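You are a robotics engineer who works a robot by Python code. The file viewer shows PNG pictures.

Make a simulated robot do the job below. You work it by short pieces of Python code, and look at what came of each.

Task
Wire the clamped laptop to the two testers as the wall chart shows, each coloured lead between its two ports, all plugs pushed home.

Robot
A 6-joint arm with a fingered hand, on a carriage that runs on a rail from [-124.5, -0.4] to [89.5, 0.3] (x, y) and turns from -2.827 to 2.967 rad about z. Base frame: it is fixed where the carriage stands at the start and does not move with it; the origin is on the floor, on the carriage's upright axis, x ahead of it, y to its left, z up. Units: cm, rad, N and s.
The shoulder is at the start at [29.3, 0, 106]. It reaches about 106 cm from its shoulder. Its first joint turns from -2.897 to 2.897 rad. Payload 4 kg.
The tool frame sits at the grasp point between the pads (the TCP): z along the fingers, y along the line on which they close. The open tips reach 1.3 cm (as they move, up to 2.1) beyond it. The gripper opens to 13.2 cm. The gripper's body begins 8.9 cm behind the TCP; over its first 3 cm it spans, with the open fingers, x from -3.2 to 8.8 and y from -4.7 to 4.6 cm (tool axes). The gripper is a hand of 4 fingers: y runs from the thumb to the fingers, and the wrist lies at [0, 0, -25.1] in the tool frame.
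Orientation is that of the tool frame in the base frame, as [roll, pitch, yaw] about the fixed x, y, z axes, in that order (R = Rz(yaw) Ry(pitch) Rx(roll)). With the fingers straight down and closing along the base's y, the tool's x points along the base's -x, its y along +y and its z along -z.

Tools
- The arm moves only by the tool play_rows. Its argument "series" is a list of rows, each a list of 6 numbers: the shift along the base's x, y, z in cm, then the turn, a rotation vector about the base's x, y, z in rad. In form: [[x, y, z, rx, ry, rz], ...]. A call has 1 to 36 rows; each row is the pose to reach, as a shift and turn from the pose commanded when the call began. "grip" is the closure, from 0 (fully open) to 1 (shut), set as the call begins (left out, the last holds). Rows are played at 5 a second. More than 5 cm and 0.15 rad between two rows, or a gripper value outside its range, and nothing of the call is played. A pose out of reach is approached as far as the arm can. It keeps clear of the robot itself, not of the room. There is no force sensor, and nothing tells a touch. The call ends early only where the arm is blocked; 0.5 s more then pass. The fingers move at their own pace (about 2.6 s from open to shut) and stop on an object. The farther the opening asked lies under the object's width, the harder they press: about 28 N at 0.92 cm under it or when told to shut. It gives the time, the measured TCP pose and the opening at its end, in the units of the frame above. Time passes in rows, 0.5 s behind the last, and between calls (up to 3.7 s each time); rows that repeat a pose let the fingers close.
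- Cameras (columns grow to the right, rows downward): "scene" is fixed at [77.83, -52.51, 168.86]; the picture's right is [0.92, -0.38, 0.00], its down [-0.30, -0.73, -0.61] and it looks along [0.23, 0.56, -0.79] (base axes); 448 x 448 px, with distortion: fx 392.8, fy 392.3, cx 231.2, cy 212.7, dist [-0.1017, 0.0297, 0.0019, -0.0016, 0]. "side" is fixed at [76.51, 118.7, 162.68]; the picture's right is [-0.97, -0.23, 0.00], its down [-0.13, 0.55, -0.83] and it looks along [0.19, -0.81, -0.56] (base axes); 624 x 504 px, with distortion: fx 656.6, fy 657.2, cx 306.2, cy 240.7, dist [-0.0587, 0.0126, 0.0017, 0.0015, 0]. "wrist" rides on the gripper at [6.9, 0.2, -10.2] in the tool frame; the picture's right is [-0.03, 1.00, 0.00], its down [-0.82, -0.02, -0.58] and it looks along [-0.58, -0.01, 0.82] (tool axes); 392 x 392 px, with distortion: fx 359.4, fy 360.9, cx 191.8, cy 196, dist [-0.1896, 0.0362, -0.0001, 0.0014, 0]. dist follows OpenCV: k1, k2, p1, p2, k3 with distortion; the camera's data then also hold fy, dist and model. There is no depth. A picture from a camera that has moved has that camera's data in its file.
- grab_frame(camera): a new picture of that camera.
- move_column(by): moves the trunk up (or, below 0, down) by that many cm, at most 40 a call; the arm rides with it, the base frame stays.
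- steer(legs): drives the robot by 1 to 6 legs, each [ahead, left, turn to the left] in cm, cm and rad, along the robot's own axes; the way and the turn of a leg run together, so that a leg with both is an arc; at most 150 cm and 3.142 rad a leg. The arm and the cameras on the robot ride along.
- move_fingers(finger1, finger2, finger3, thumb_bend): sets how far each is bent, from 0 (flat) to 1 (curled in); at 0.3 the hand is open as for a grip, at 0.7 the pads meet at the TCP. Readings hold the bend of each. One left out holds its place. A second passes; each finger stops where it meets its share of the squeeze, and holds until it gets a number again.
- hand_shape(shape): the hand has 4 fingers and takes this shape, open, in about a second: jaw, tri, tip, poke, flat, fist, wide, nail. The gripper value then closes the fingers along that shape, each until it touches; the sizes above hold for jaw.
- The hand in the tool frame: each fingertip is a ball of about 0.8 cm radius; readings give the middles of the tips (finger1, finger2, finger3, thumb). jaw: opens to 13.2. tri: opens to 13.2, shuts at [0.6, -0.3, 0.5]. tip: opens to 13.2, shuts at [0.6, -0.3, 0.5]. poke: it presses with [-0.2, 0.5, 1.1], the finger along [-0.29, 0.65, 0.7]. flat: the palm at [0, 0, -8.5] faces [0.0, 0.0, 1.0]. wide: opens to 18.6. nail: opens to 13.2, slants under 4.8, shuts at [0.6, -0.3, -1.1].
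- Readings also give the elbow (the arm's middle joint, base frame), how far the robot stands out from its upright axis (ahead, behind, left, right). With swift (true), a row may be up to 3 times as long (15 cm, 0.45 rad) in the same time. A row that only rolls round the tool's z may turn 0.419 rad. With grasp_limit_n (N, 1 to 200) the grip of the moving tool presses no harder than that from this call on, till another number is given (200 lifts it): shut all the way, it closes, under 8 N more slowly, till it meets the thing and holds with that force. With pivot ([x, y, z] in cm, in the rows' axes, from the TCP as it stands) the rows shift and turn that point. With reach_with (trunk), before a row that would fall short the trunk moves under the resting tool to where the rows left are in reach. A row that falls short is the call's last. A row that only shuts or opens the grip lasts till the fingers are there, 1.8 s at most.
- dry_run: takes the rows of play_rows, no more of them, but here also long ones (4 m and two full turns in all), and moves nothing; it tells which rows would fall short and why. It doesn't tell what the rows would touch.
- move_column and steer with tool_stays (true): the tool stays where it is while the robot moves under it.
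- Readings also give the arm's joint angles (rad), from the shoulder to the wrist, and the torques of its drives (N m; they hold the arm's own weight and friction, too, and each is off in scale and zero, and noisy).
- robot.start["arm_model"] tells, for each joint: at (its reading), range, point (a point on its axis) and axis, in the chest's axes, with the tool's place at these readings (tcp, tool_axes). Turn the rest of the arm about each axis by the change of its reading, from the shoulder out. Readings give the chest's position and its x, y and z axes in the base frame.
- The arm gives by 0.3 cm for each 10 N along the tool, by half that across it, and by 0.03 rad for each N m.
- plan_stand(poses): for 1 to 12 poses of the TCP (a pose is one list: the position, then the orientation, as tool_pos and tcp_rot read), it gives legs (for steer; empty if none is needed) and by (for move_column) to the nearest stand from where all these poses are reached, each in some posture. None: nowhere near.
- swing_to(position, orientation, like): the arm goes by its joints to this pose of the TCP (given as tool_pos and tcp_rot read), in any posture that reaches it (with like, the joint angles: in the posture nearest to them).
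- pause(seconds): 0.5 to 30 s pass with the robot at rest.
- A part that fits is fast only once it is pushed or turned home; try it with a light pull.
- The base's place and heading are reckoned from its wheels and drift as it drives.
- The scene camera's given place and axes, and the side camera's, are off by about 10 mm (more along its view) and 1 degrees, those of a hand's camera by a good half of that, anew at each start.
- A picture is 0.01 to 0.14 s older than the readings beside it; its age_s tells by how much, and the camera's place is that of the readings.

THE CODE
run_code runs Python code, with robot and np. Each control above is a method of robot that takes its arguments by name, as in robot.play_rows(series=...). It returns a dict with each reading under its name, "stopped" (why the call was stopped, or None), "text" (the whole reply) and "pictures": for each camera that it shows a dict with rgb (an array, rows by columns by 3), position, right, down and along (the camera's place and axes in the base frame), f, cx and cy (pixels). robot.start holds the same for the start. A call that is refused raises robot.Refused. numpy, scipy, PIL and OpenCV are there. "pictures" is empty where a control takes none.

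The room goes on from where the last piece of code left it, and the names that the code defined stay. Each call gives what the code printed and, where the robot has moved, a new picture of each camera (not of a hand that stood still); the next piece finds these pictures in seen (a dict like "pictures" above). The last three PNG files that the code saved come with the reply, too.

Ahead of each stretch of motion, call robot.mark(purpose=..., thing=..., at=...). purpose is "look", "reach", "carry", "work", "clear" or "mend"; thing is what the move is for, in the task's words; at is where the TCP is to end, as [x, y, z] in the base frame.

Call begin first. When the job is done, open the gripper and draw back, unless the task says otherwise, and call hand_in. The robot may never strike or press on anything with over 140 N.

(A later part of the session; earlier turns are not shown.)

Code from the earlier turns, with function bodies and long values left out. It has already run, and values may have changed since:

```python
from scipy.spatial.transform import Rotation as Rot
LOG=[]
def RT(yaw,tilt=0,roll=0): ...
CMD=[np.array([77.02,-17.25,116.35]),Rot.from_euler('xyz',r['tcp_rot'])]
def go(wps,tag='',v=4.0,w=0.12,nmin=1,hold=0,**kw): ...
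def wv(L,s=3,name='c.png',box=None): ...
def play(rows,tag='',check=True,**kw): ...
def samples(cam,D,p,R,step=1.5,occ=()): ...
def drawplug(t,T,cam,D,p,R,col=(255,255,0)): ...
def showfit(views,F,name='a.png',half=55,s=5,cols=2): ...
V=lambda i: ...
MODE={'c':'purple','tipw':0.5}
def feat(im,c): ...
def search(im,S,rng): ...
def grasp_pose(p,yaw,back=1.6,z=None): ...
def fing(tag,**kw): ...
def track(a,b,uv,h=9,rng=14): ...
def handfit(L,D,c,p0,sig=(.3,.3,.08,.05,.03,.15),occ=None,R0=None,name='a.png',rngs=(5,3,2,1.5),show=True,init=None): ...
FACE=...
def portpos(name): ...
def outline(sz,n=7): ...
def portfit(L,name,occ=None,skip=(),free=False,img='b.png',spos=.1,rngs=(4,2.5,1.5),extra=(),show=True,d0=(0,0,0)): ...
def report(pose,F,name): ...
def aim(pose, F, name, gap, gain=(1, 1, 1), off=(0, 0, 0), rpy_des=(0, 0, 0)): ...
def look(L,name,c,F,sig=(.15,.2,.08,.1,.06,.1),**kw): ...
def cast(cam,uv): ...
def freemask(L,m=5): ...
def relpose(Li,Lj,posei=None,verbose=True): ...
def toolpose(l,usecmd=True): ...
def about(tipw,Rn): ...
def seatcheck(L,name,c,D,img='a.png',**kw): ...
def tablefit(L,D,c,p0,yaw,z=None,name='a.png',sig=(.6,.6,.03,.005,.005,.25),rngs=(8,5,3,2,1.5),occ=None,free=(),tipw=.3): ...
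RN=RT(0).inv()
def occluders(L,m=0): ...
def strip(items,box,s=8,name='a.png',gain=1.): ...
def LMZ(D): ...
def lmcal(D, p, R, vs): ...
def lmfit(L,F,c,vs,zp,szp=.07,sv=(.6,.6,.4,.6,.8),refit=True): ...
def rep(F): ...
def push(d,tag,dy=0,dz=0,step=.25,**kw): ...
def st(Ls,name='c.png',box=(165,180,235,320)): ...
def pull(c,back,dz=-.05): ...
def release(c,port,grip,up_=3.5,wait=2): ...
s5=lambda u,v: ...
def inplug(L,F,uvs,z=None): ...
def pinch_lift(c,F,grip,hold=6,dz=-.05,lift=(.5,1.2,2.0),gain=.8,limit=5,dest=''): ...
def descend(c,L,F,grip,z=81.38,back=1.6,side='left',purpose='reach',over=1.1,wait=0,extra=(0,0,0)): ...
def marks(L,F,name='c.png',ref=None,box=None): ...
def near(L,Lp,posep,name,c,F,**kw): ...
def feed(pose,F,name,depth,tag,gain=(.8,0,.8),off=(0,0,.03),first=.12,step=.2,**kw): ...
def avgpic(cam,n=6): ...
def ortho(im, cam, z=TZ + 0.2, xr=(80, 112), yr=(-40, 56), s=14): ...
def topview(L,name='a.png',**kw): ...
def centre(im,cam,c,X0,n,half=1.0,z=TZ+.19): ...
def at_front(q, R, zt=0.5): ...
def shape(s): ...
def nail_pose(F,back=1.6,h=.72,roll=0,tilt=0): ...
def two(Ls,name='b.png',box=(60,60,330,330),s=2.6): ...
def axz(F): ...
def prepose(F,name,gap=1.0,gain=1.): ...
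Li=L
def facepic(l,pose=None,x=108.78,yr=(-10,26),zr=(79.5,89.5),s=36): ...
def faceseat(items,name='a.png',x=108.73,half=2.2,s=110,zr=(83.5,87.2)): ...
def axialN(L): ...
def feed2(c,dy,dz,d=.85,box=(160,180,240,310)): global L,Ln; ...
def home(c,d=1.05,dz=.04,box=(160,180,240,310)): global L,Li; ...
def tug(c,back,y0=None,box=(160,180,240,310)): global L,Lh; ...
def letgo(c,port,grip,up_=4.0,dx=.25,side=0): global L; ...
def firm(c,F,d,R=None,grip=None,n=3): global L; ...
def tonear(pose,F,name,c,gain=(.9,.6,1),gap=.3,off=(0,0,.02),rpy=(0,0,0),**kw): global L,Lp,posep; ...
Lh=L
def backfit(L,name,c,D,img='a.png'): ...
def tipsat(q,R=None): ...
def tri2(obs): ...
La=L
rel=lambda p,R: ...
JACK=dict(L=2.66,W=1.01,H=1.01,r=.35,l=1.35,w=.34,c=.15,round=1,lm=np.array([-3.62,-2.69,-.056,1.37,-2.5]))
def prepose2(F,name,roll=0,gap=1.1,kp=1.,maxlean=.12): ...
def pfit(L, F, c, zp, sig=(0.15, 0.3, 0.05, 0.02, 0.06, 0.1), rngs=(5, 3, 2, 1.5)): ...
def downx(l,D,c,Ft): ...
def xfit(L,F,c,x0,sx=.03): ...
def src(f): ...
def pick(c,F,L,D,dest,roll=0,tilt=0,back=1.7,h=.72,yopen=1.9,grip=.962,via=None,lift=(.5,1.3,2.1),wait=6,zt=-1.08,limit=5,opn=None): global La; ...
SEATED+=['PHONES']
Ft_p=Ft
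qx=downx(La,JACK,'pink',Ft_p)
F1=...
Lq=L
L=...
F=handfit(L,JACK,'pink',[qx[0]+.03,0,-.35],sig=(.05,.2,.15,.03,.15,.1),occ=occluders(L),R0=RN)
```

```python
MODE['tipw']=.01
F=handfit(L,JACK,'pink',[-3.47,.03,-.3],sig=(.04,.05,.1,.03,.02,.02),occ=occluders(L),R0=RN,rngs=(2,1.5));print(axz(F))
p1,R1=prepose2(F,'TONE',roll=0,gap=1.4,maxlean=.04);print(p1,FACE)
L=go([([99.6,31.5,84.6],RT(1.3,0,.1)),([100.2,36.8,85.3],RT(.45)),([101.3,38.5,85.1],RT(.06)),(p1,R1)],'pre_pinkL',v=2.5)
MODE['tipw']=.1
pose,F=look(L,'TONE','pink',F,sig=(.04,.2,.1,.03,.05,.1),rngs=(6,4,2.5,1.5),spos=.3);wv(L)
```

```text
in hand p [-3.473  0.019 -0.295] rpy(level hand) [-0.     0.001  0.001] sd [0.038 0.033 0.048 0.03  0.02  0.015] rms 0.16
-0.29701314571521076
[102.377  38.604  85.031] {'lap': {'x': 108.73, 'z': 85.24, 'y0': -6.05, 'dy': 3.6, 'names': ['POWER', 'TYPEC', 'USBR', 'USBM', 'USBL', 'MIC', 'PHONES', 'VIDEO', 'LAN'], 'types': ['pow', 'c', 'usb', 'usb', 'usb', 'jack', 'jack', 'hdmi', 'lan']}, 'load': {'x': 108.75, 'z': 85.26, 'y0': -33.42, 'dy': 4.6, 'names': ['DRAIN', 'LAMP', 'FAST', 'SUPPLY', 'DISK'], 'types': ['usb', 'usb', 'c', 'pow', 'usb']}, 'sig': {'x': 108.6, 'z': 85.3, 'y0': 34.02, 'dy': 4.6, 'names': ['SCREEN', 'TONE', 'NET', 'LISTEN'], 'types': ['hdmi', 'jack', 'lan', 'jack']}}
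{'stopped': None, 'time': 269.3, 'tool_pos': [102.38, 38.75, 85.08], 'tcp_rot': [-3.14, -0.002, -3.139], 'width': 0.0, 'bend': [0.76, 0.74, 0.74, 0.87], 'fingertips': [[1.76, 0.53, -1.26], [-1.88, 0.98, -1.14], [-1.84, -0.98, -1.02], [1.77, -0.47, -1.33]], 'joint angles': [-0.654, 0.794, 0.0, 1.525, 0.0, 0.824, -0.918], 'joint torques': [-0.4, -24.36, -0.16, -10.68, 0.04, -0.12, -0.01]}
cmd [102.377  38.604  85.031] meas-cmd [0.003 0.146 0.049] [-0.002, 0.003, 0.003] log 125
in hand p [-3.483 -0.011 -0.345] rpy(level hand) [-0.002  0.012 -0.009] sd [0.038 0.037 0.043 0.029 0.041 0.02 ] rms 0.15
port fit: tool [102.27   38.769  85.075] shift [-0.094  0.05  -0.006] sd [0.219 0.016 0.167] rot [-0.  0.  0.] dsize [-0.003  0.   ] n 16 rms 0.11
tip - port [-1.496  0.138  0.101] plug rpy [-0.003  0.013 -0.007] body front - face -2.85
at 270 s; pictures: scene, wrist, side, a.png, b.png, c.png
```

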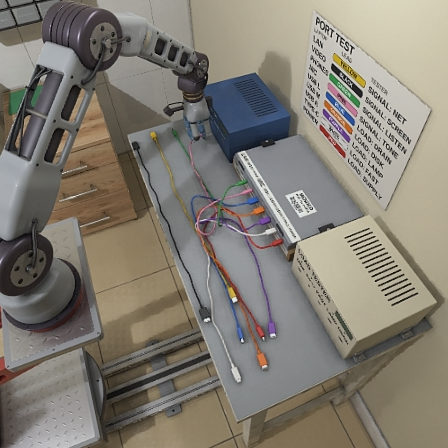

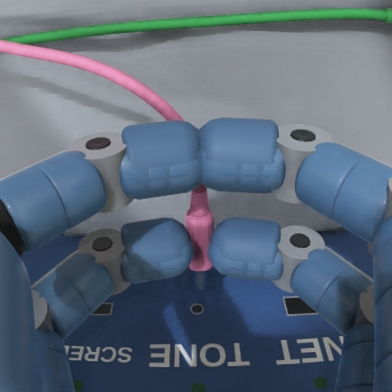

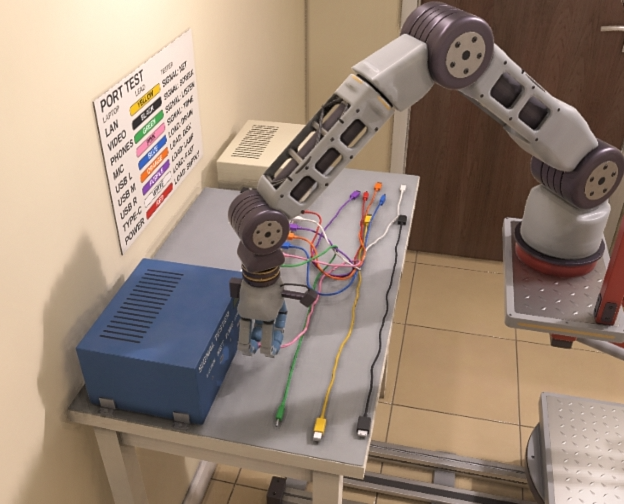

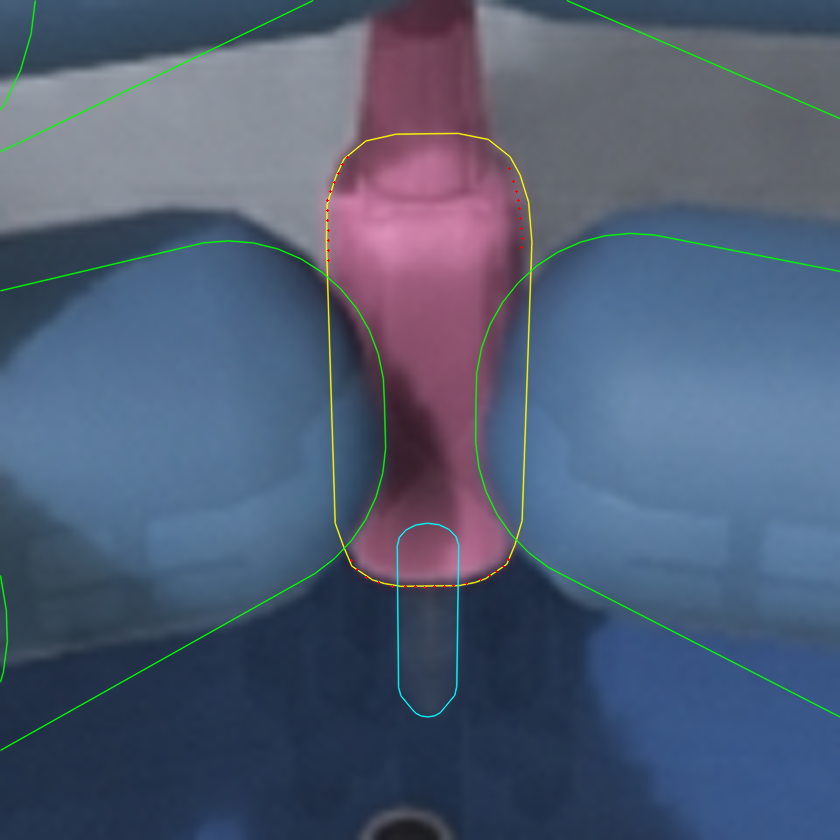

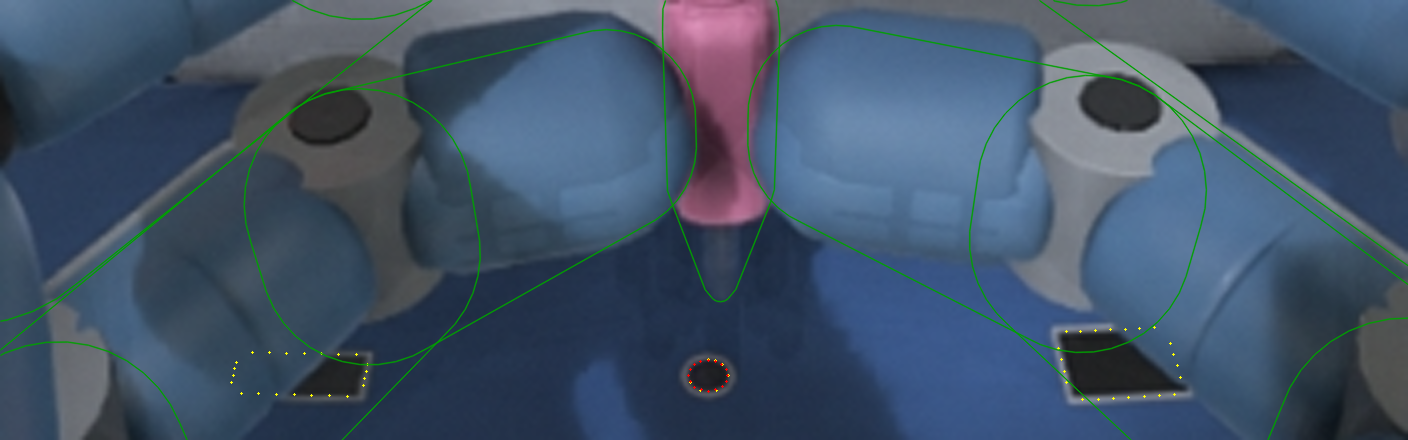

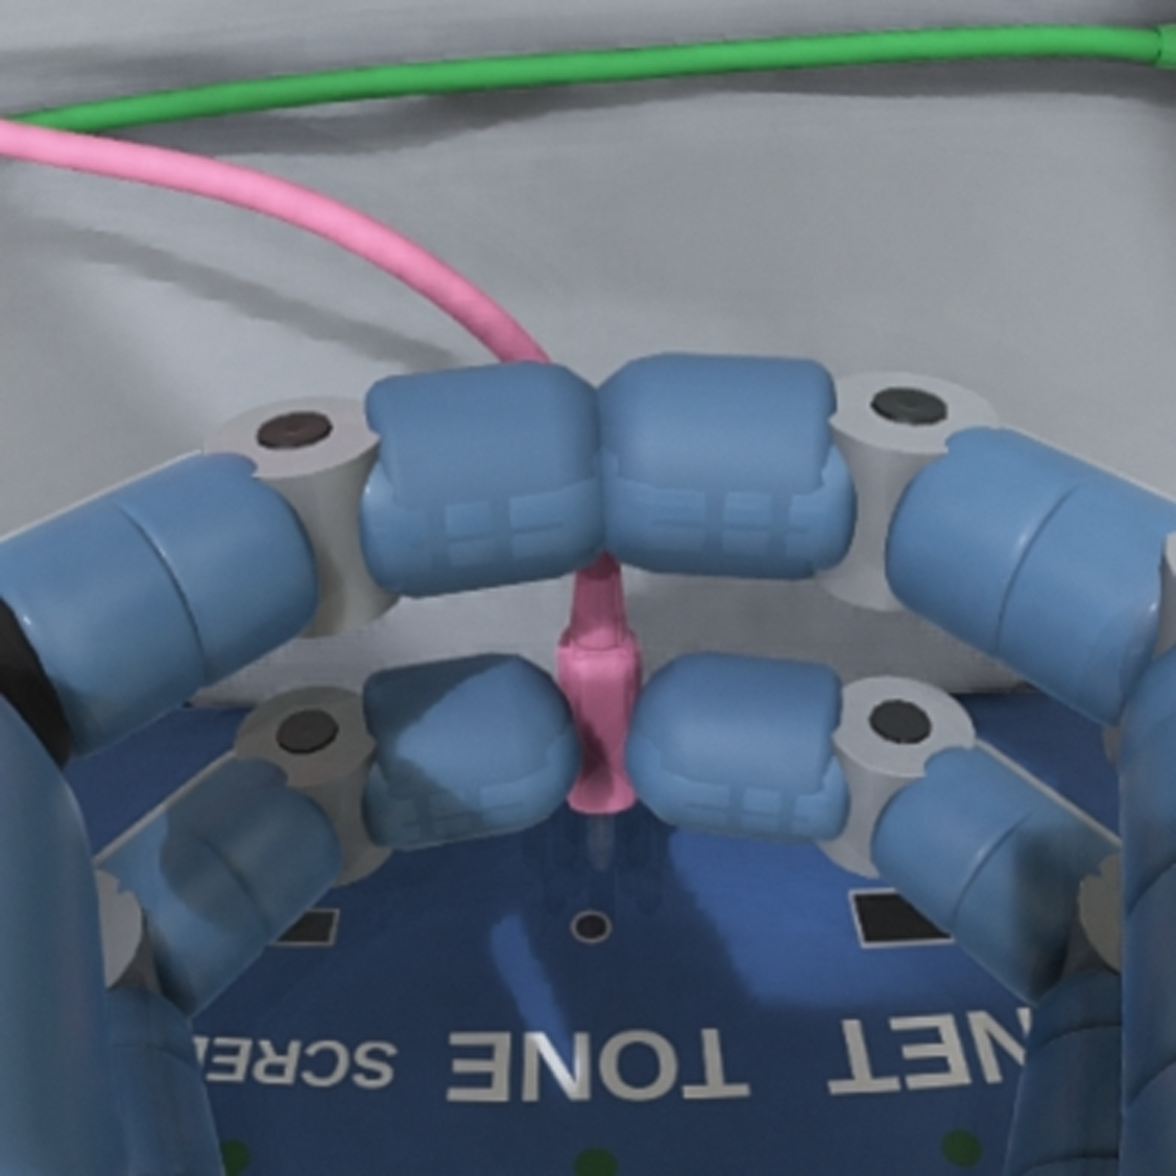

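```python
FACE['sig'].update(x=108.75,z=85.25,y0=34.0)
pose=portfit(L,'TONE',rngs=(4,2.5,1.5),spos=.08);report(pose,F,'TONE')
pose,F=tonear(pose,F,'TONE','pink',gain=(0,.5,.7),gap=.33,rpy=(0,0,0))
```

```text
port fit: tool [102.355  38.748  85.075] shift [-0.01   0.029 -0.006] sd [0.064 0.016 0.049] rot [-0.  0.  0.] dsize [-0.002  0.   ] n 16 rms 0.10
tip - port [-1.562  0.138  0.151] plug rpy [-0.003  0.013 -0.007] body front - face -2.91
{'stopped': None, 'time': 270.6, 'tool_pos': [103.49, 38.52, 84.81], 'tcp_rot': [3.138, 0.01, -3.138], 'width': 0.0, 'bend': [0.76, 0.74, 0.74, 0.87], 'fingertips': [[1.76, 0.53, -1.26], [-1.88, 0.98, -1.14], [-1.84, -0.98, -1.02], [1.77, -0.47, -1.33]], 'joint angles': [-0.644, 0.806, 0.0, 1.504, -0.003, 0.819, -0.929], 'joint torques': [-0.47, -24.5, -0.19, -10.96, 0.0, -0.12, 0.05]}
cmd [103.611  38.444  84.869] meas-cmd [-0.121  0.076 -0.059] [0.004, -0.002, -0.0] log 126
in hand p [-3.49  -0.003 -0.347] rpy(level hand) [0.004 0.014 0.004] sd [0.027 0.036 0.021 0.076 0.019 0.018] rms 0.07
pic move [ 1.161 -0.043 -0.163] [-0.004 -0.01  -0.018] | read move [ 1.158 -0.107 -0.187] [ 0.006 -0.011  0.001] n 1540 rms 0.77
tip - port [-0.398  0.036  0.034] plug rpy [-0.001  0.005 -0.011] body front - face -1.75
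port fit: tool [103.528  38.622  84.911] shift [0.005 0.01  0.017] sd [0.078 0.015 0.063] rot [-0. -0.  0.] dsize [-0.002  0.   ] n 12 rms 0.13
tip - port [-0.386  0.04   0.04 ] plug rpy [0.009 0.003 0.008] body front - face -1.74
model marks [193.371 217.758 272.368 290.292 208.198]
at 271 s; pictures: scene, wrist, side, a.png, b.png, c.png
```

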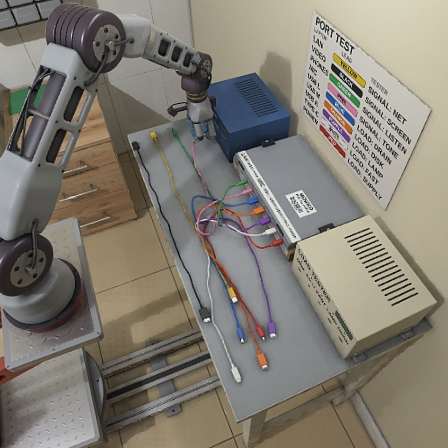

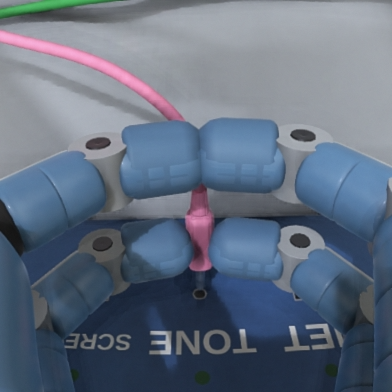

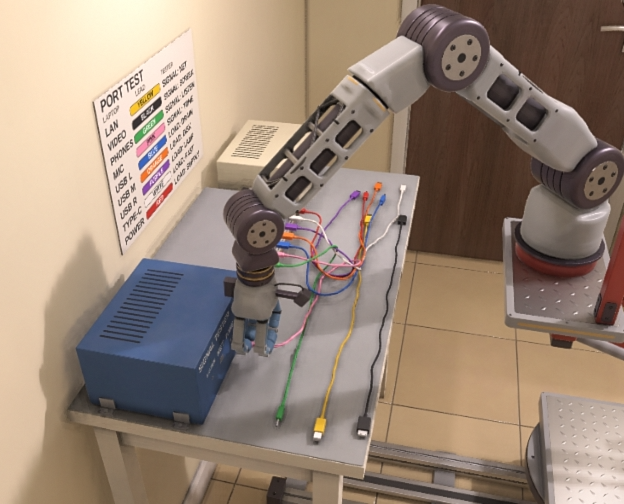

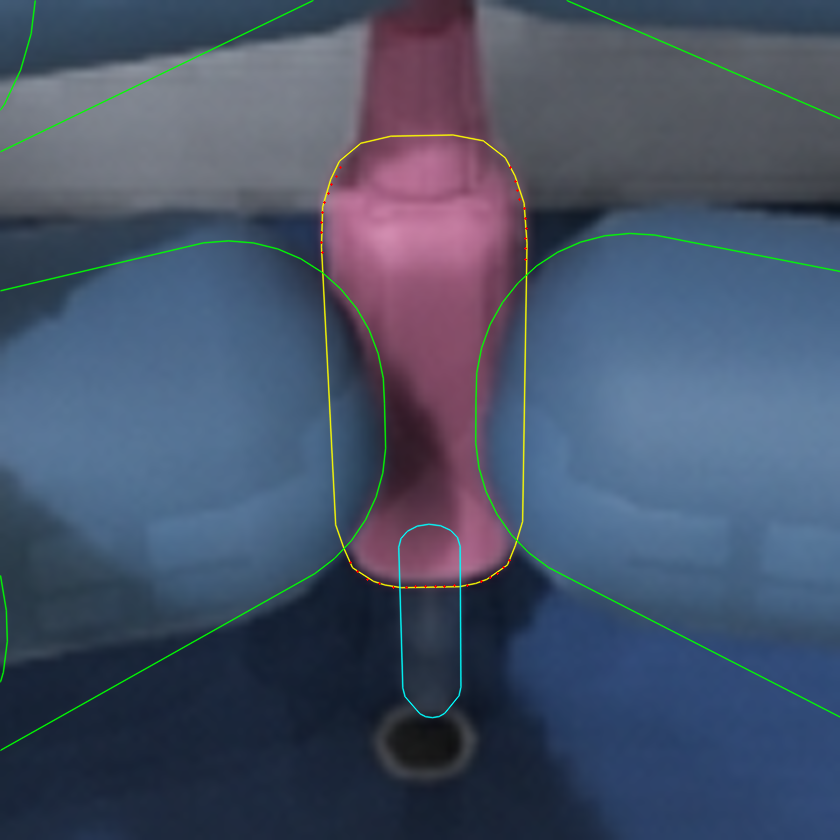

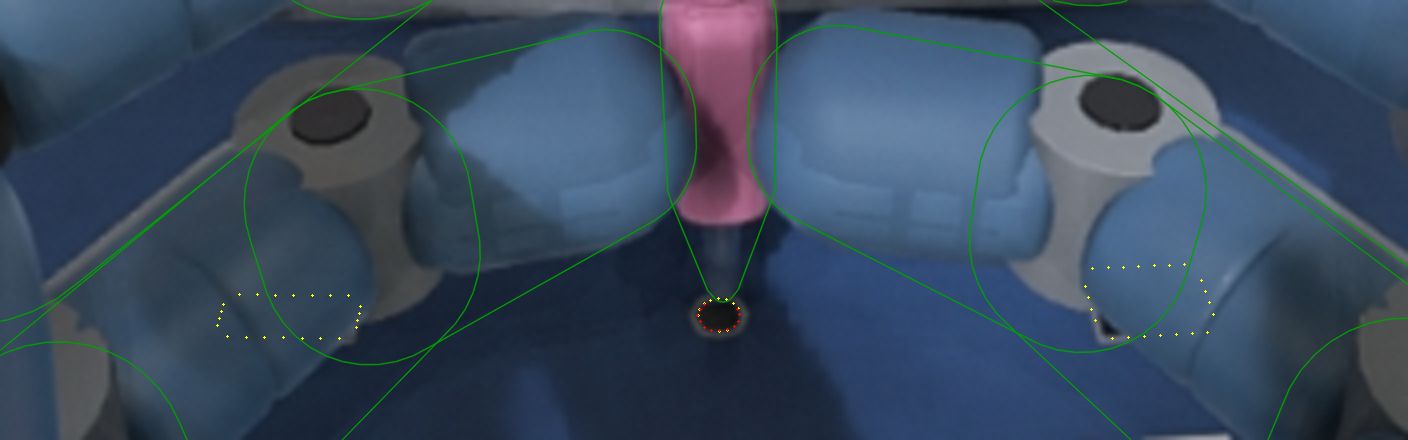

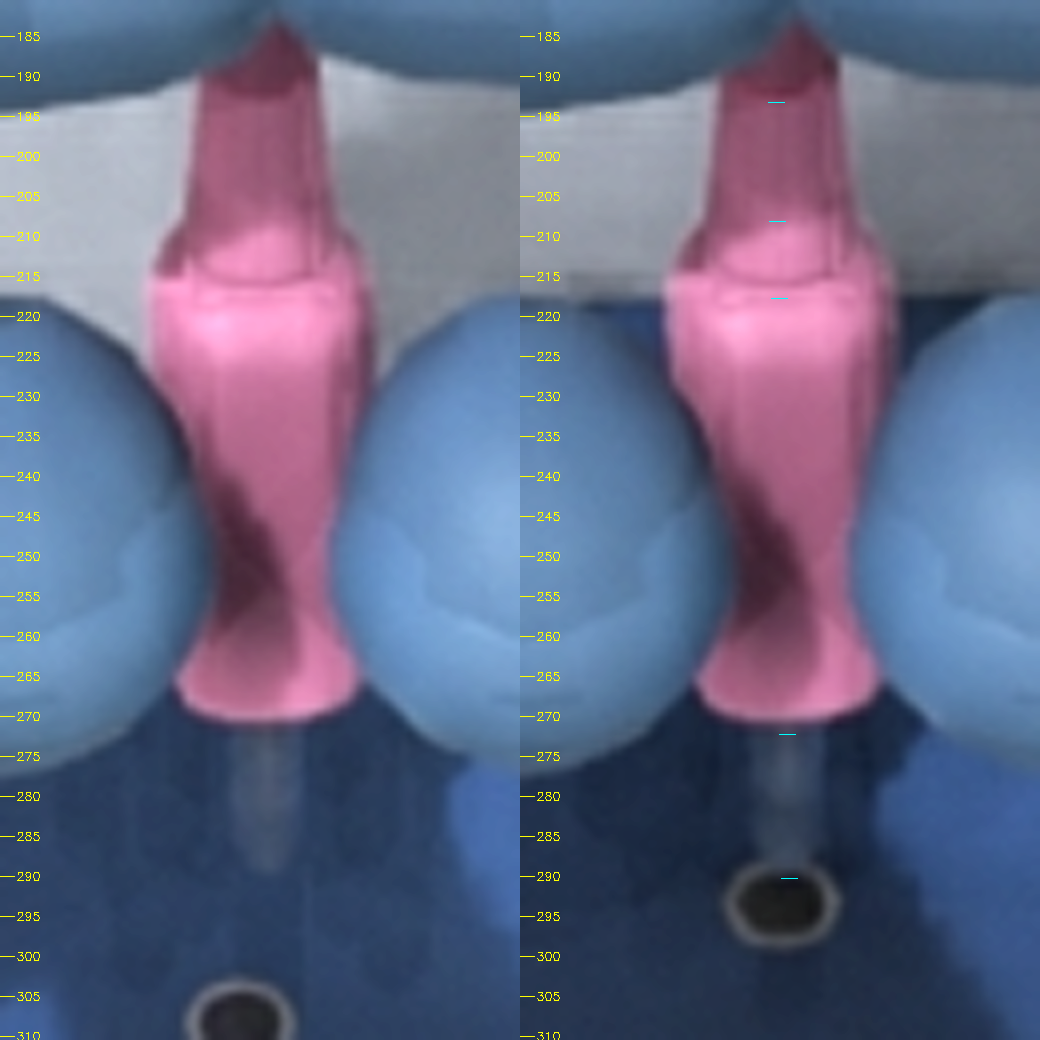

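```python
feed2('pink',-.02,.0,d=.95,box=(160,185,240,315))
```

```text
{'stopped': None, 'time': 272.3, 'tool_pos': [104.41, 38.58, 84.99], 'tcp_rot': [3.139, 0.011, -3.138], 'width': 0.0, 'bend': [0.76, 0.74, 0.74, 0.87], 'fingertips': [[1.76, 0.53, -1.26], [-1.88, 0.98, -1.14], [-1.84, -0.98, -1.02], [1.77, -0.47, -1.33]], 'joint angles': [-0.635, 0.819, 0.0, 1.478, -0.005, 0.833, -0.935], 'joint torques': [2.72, -23.95, -0.26, -13.57, -0.47, -1.09, 0.03]}
cmd [104.561  38.424  84.889] meas-cmd [-0.151  0.156  0.101] [0.003, -0.003, -0.0] log 127
pic move [ 0.799 -0.023  0.093] [-0.003  0.003 -0.005] | read move [ 0.832 -0.072  0.078] [-0.001 -0.001 -0.001] n 1696 rms 0.62
N 4.2578125
at 272 s; pictures: scene, wrist, side, c.png
```

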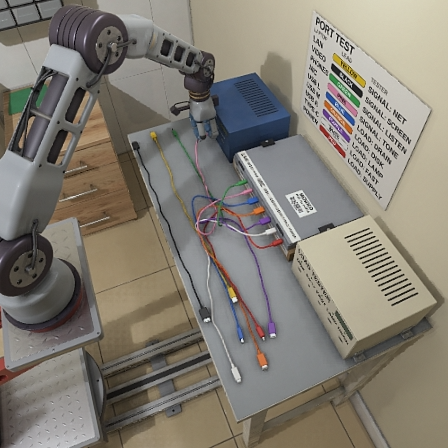

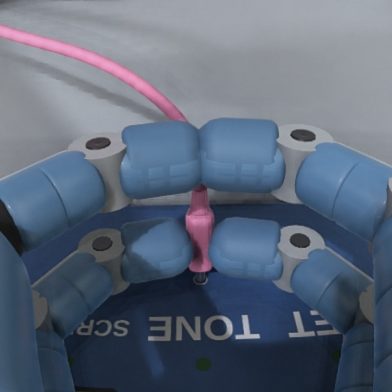

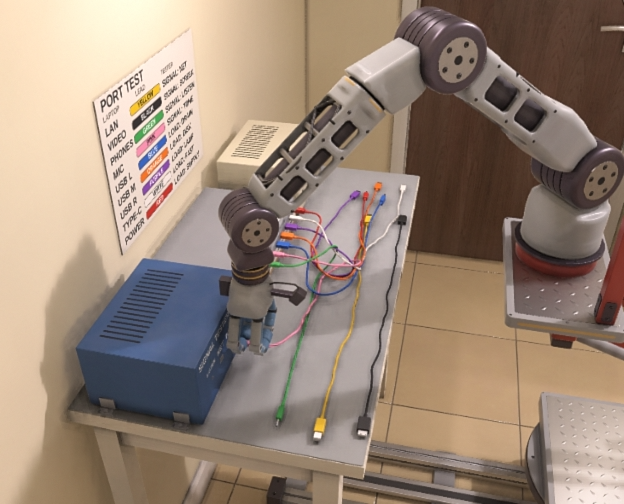

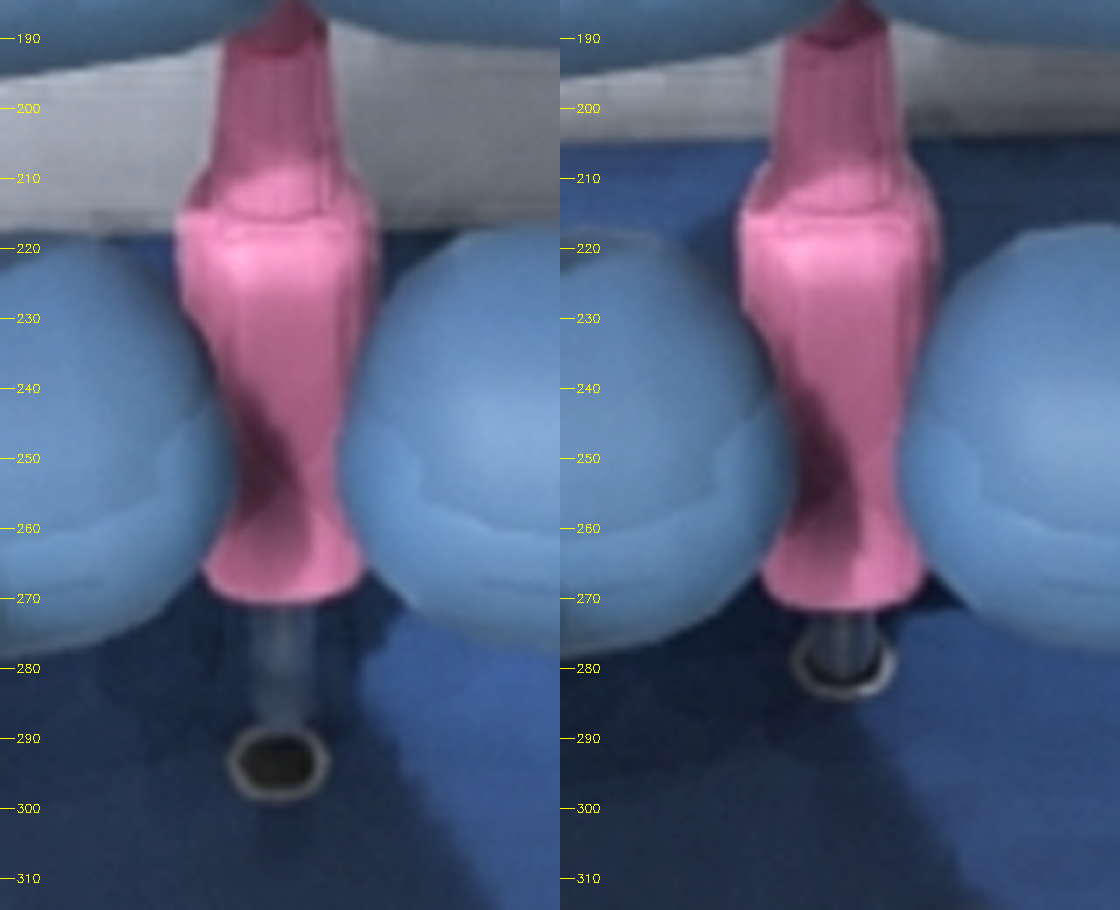

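```python
home('pink',1.25,dz=.06,box=(160,185,240,315));faceseat([(Li,38.6),(L,38.6)],x=108.75)
```

```text
{'stopped': None, 'time': 273.5, 'tool_pos': [105.23, 38.49, 85.01], 'tcp_rot': [3.14, 0.009, -3.14], 'width': 0.0, 'bend': [0.76, 0.74, 0.73, 0.87], 'fingertips': [[1.76, 0.53, -1.26], [-1.88, 0.98, -1.14], [-1.84, -0.98, -1.02], [1.77, -0.47, -1.33]], 'joint angles': [-0.628, 0.834, 0.0, 1.443, -0.005, 0.855, -0.942], 'joint torques': [5.96, -25.17, -0.27, -19.06, -1.48, -3.12, 0.01]}
cmd [105.811  38.424  84.949] meas-cmd [-0.581  0.066  0.061] [0.002, -0.001, -0.002] log 128
pic move [0.843 0.007 0.084] [-0.     0.001  0.002] | read move [0.827 0.028 0.099] [-0.001  0.002 -0.001] n 2178 rms 0.58
N 12.1875
at 274 s; pictures: scene, wrist, side, c.png, a.png
```

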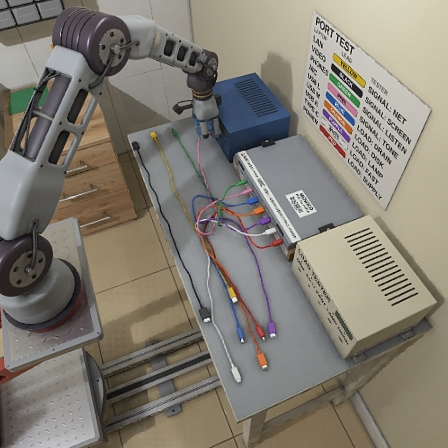

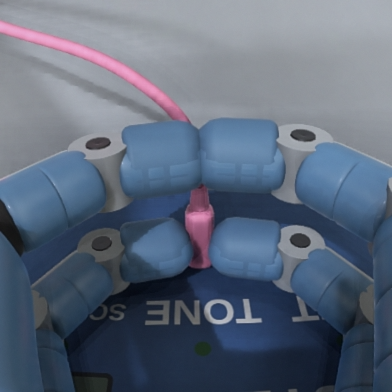

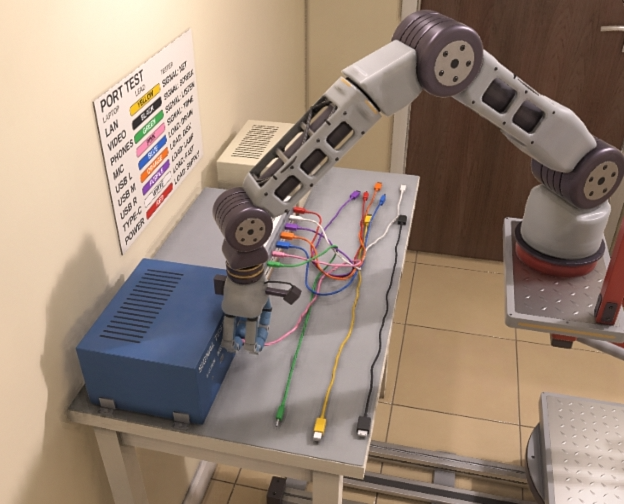

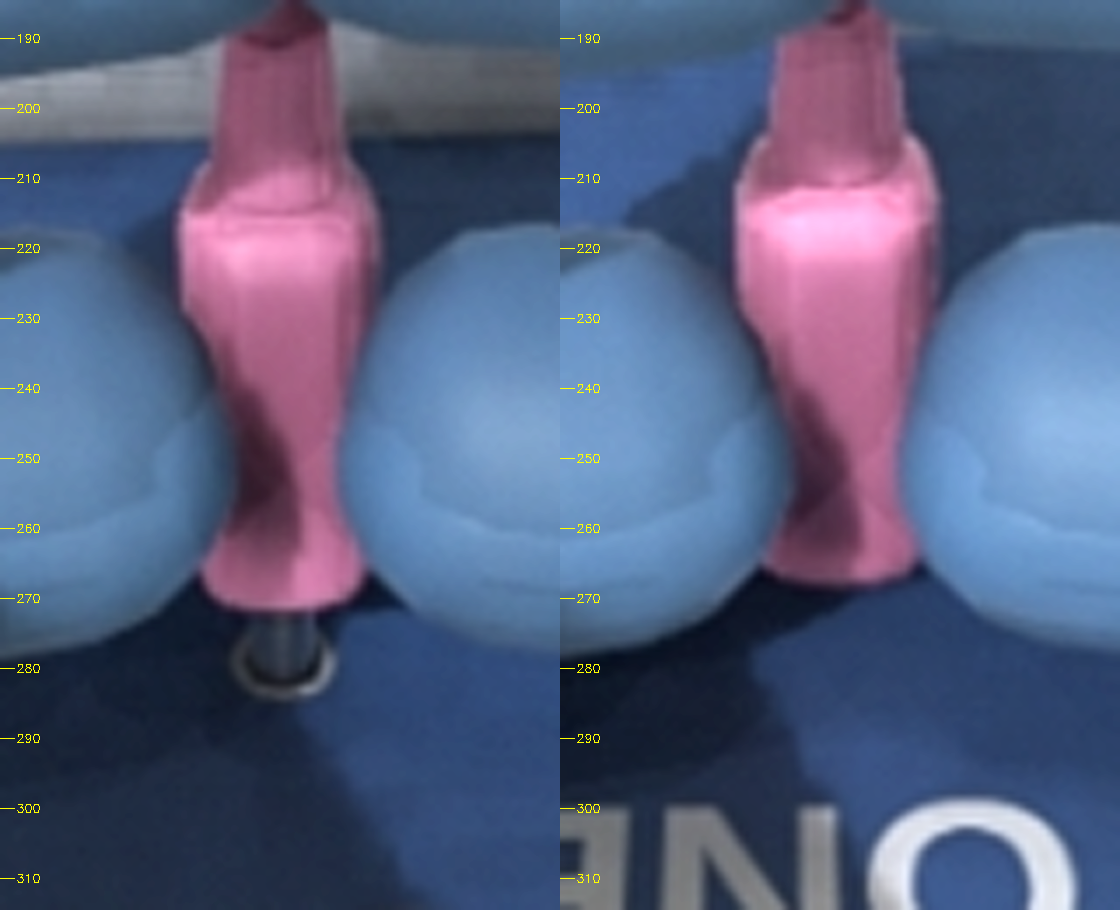

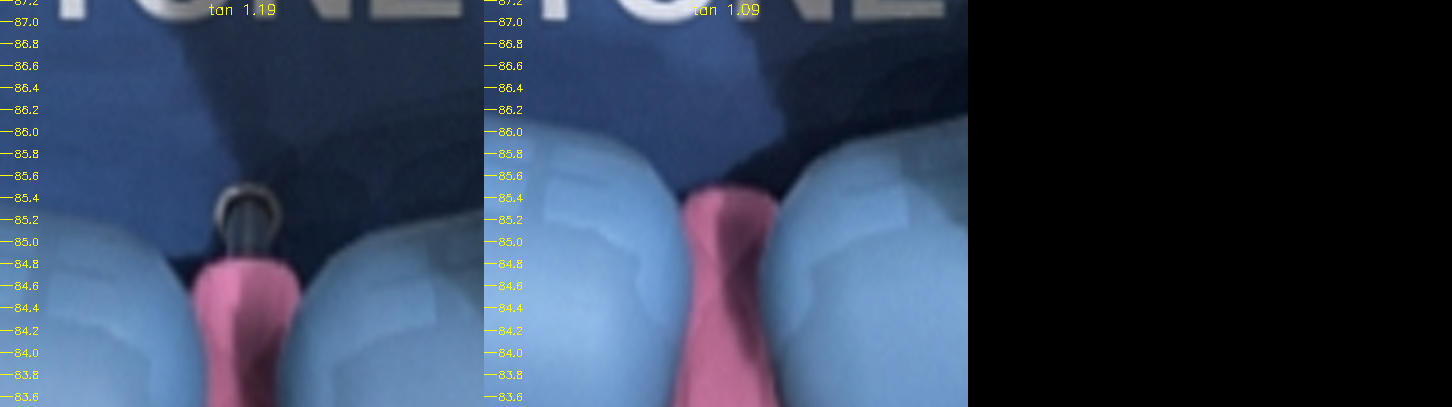

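```python
def tug(c,back,y0=None,box=(160,185,240,315),x=108.75):
    global L,Lh
    Lh=L;L=pull(c,back,dz=-.0);st([Lh,L],box=box);print('N',axialN(L))
    if y0 is not None: faceseat([(Lh,y0),(L,y0)],x=x)
tug('pink',.82,38.6)
```

```text
{'stopped': None, 'time': 274.4, 'tool_pos': [105.22, 38.47, 85.02], 'tcp_rot': [3.134, 0.018, -3.14], 'width': 0.0, 'bend': [0.76, 0.73, 0.73, 0.87], 'fingertips': [[1.76, 0.53, -1.26], [-1.77, 1.09, -1.07], [-1.84, -0.98, -1.02], [1.77, -0.47, -1.33]], 'joint angles': [-0.63, 0.827, 0.0, 1.456, -0.005, 0.843, -0.941], 'joint torques': [-1.25, -23.19, -0.29, -7.77, 0.55, 1.02, 0.01]}
cmd [104.991  38.424  84.949] meas-cmd [0.229 0.046 0.071] [0.008, -0.01, -0.002] log 129
N -3.984375
at 274 s; pictures: scene, wrist, side, c.png, a.png
```

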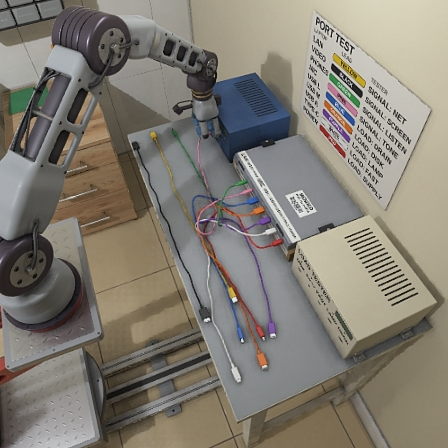

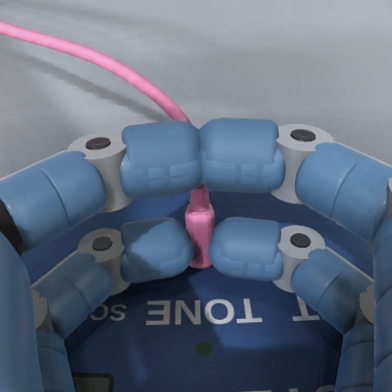

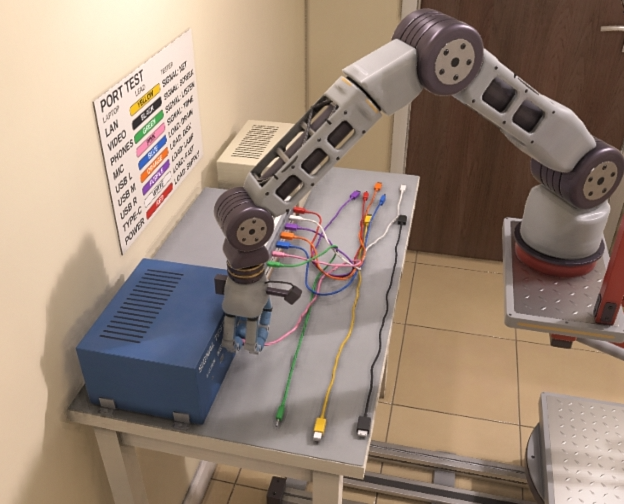

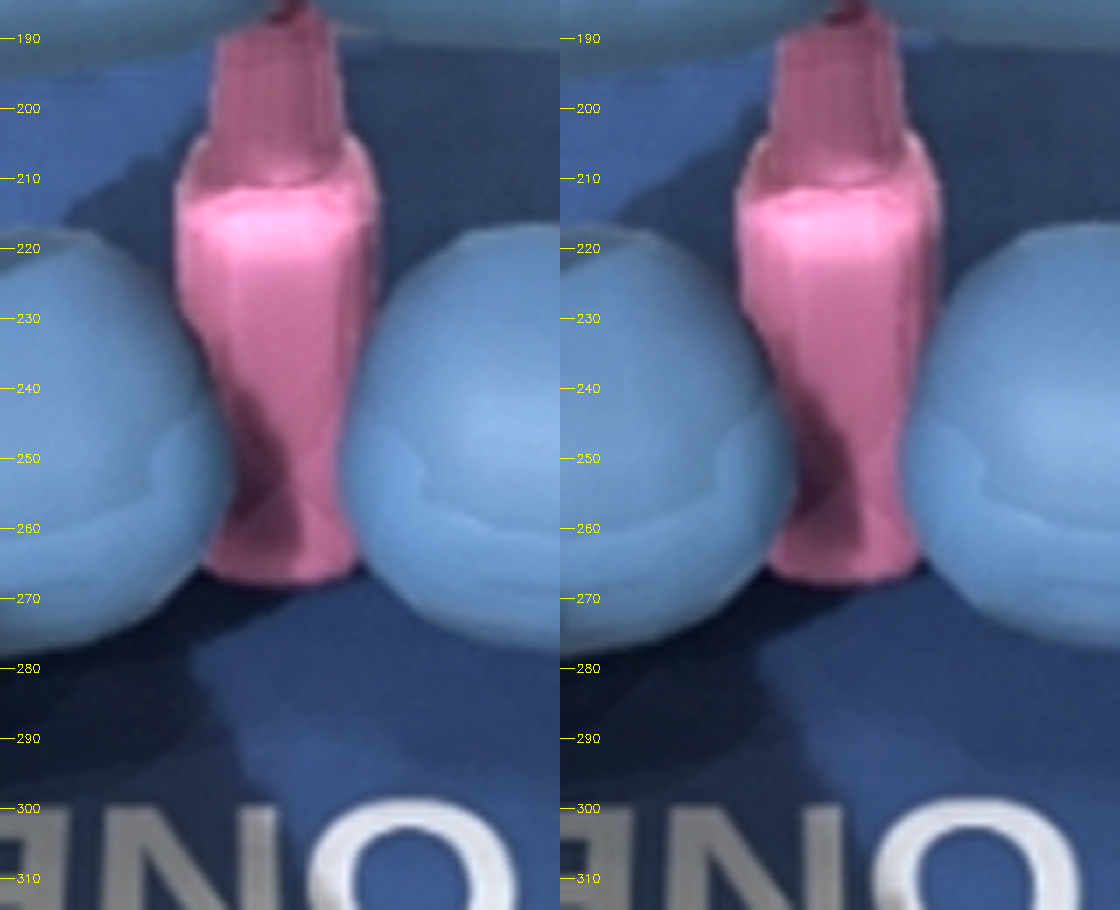

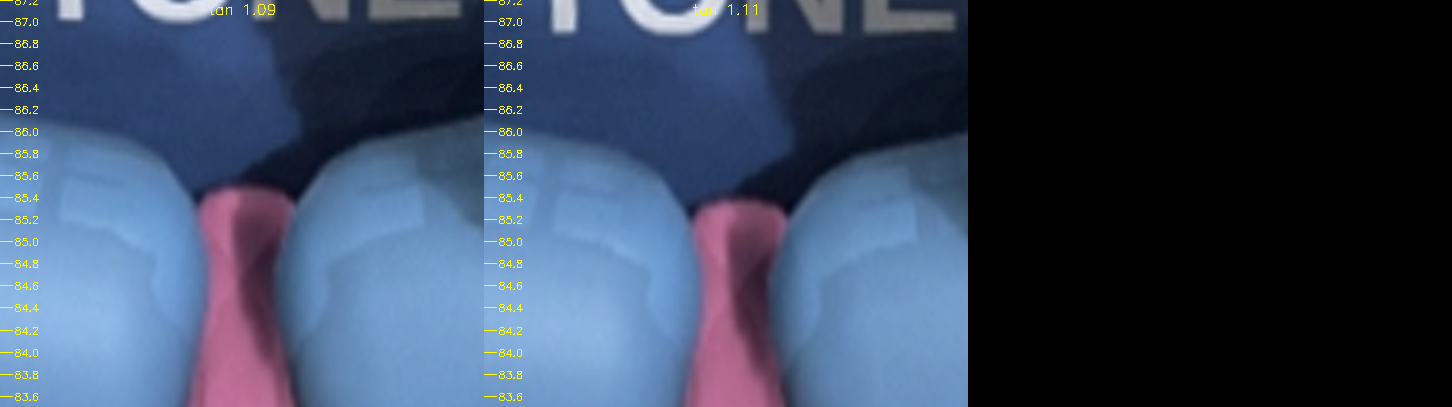

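```python
letgo('pink','TONE',.87,dx=.2,up_=3.2);SEATED+=['TONE']
```

```text
{'stopped': None, 'time': 276.1, 'tool_pos': [103.79, 38.51, 88.16], 'tcp_rot': [3.136, 0.012, -3.139], 'width': 1.69, 'bend': [0.71, 0.7, 0.7, 0.54], 'fingertips': [[1.84, 1.61, -1.02], [-1.82, 1.66, -1.09], [-1.81, -1.65, -1.1], [1.82, -1.72, -1.15]], 'joint angles': [-0.642, 0.763, 0.0, 1.489, -0.003, 0.878, -0.93], 'joint torques': [-0.08, -23.52, -0.11, -11.47, 0.06, 0.02, -0.01]}
cmd [103.791  38.424  88.149] meas-cmd [-0.001  0.086  0.011] [0.006, -0.004, -0.001] log 130
at 276 s; pictures: scene, wrist, side, a.png, b.png, c.png
```

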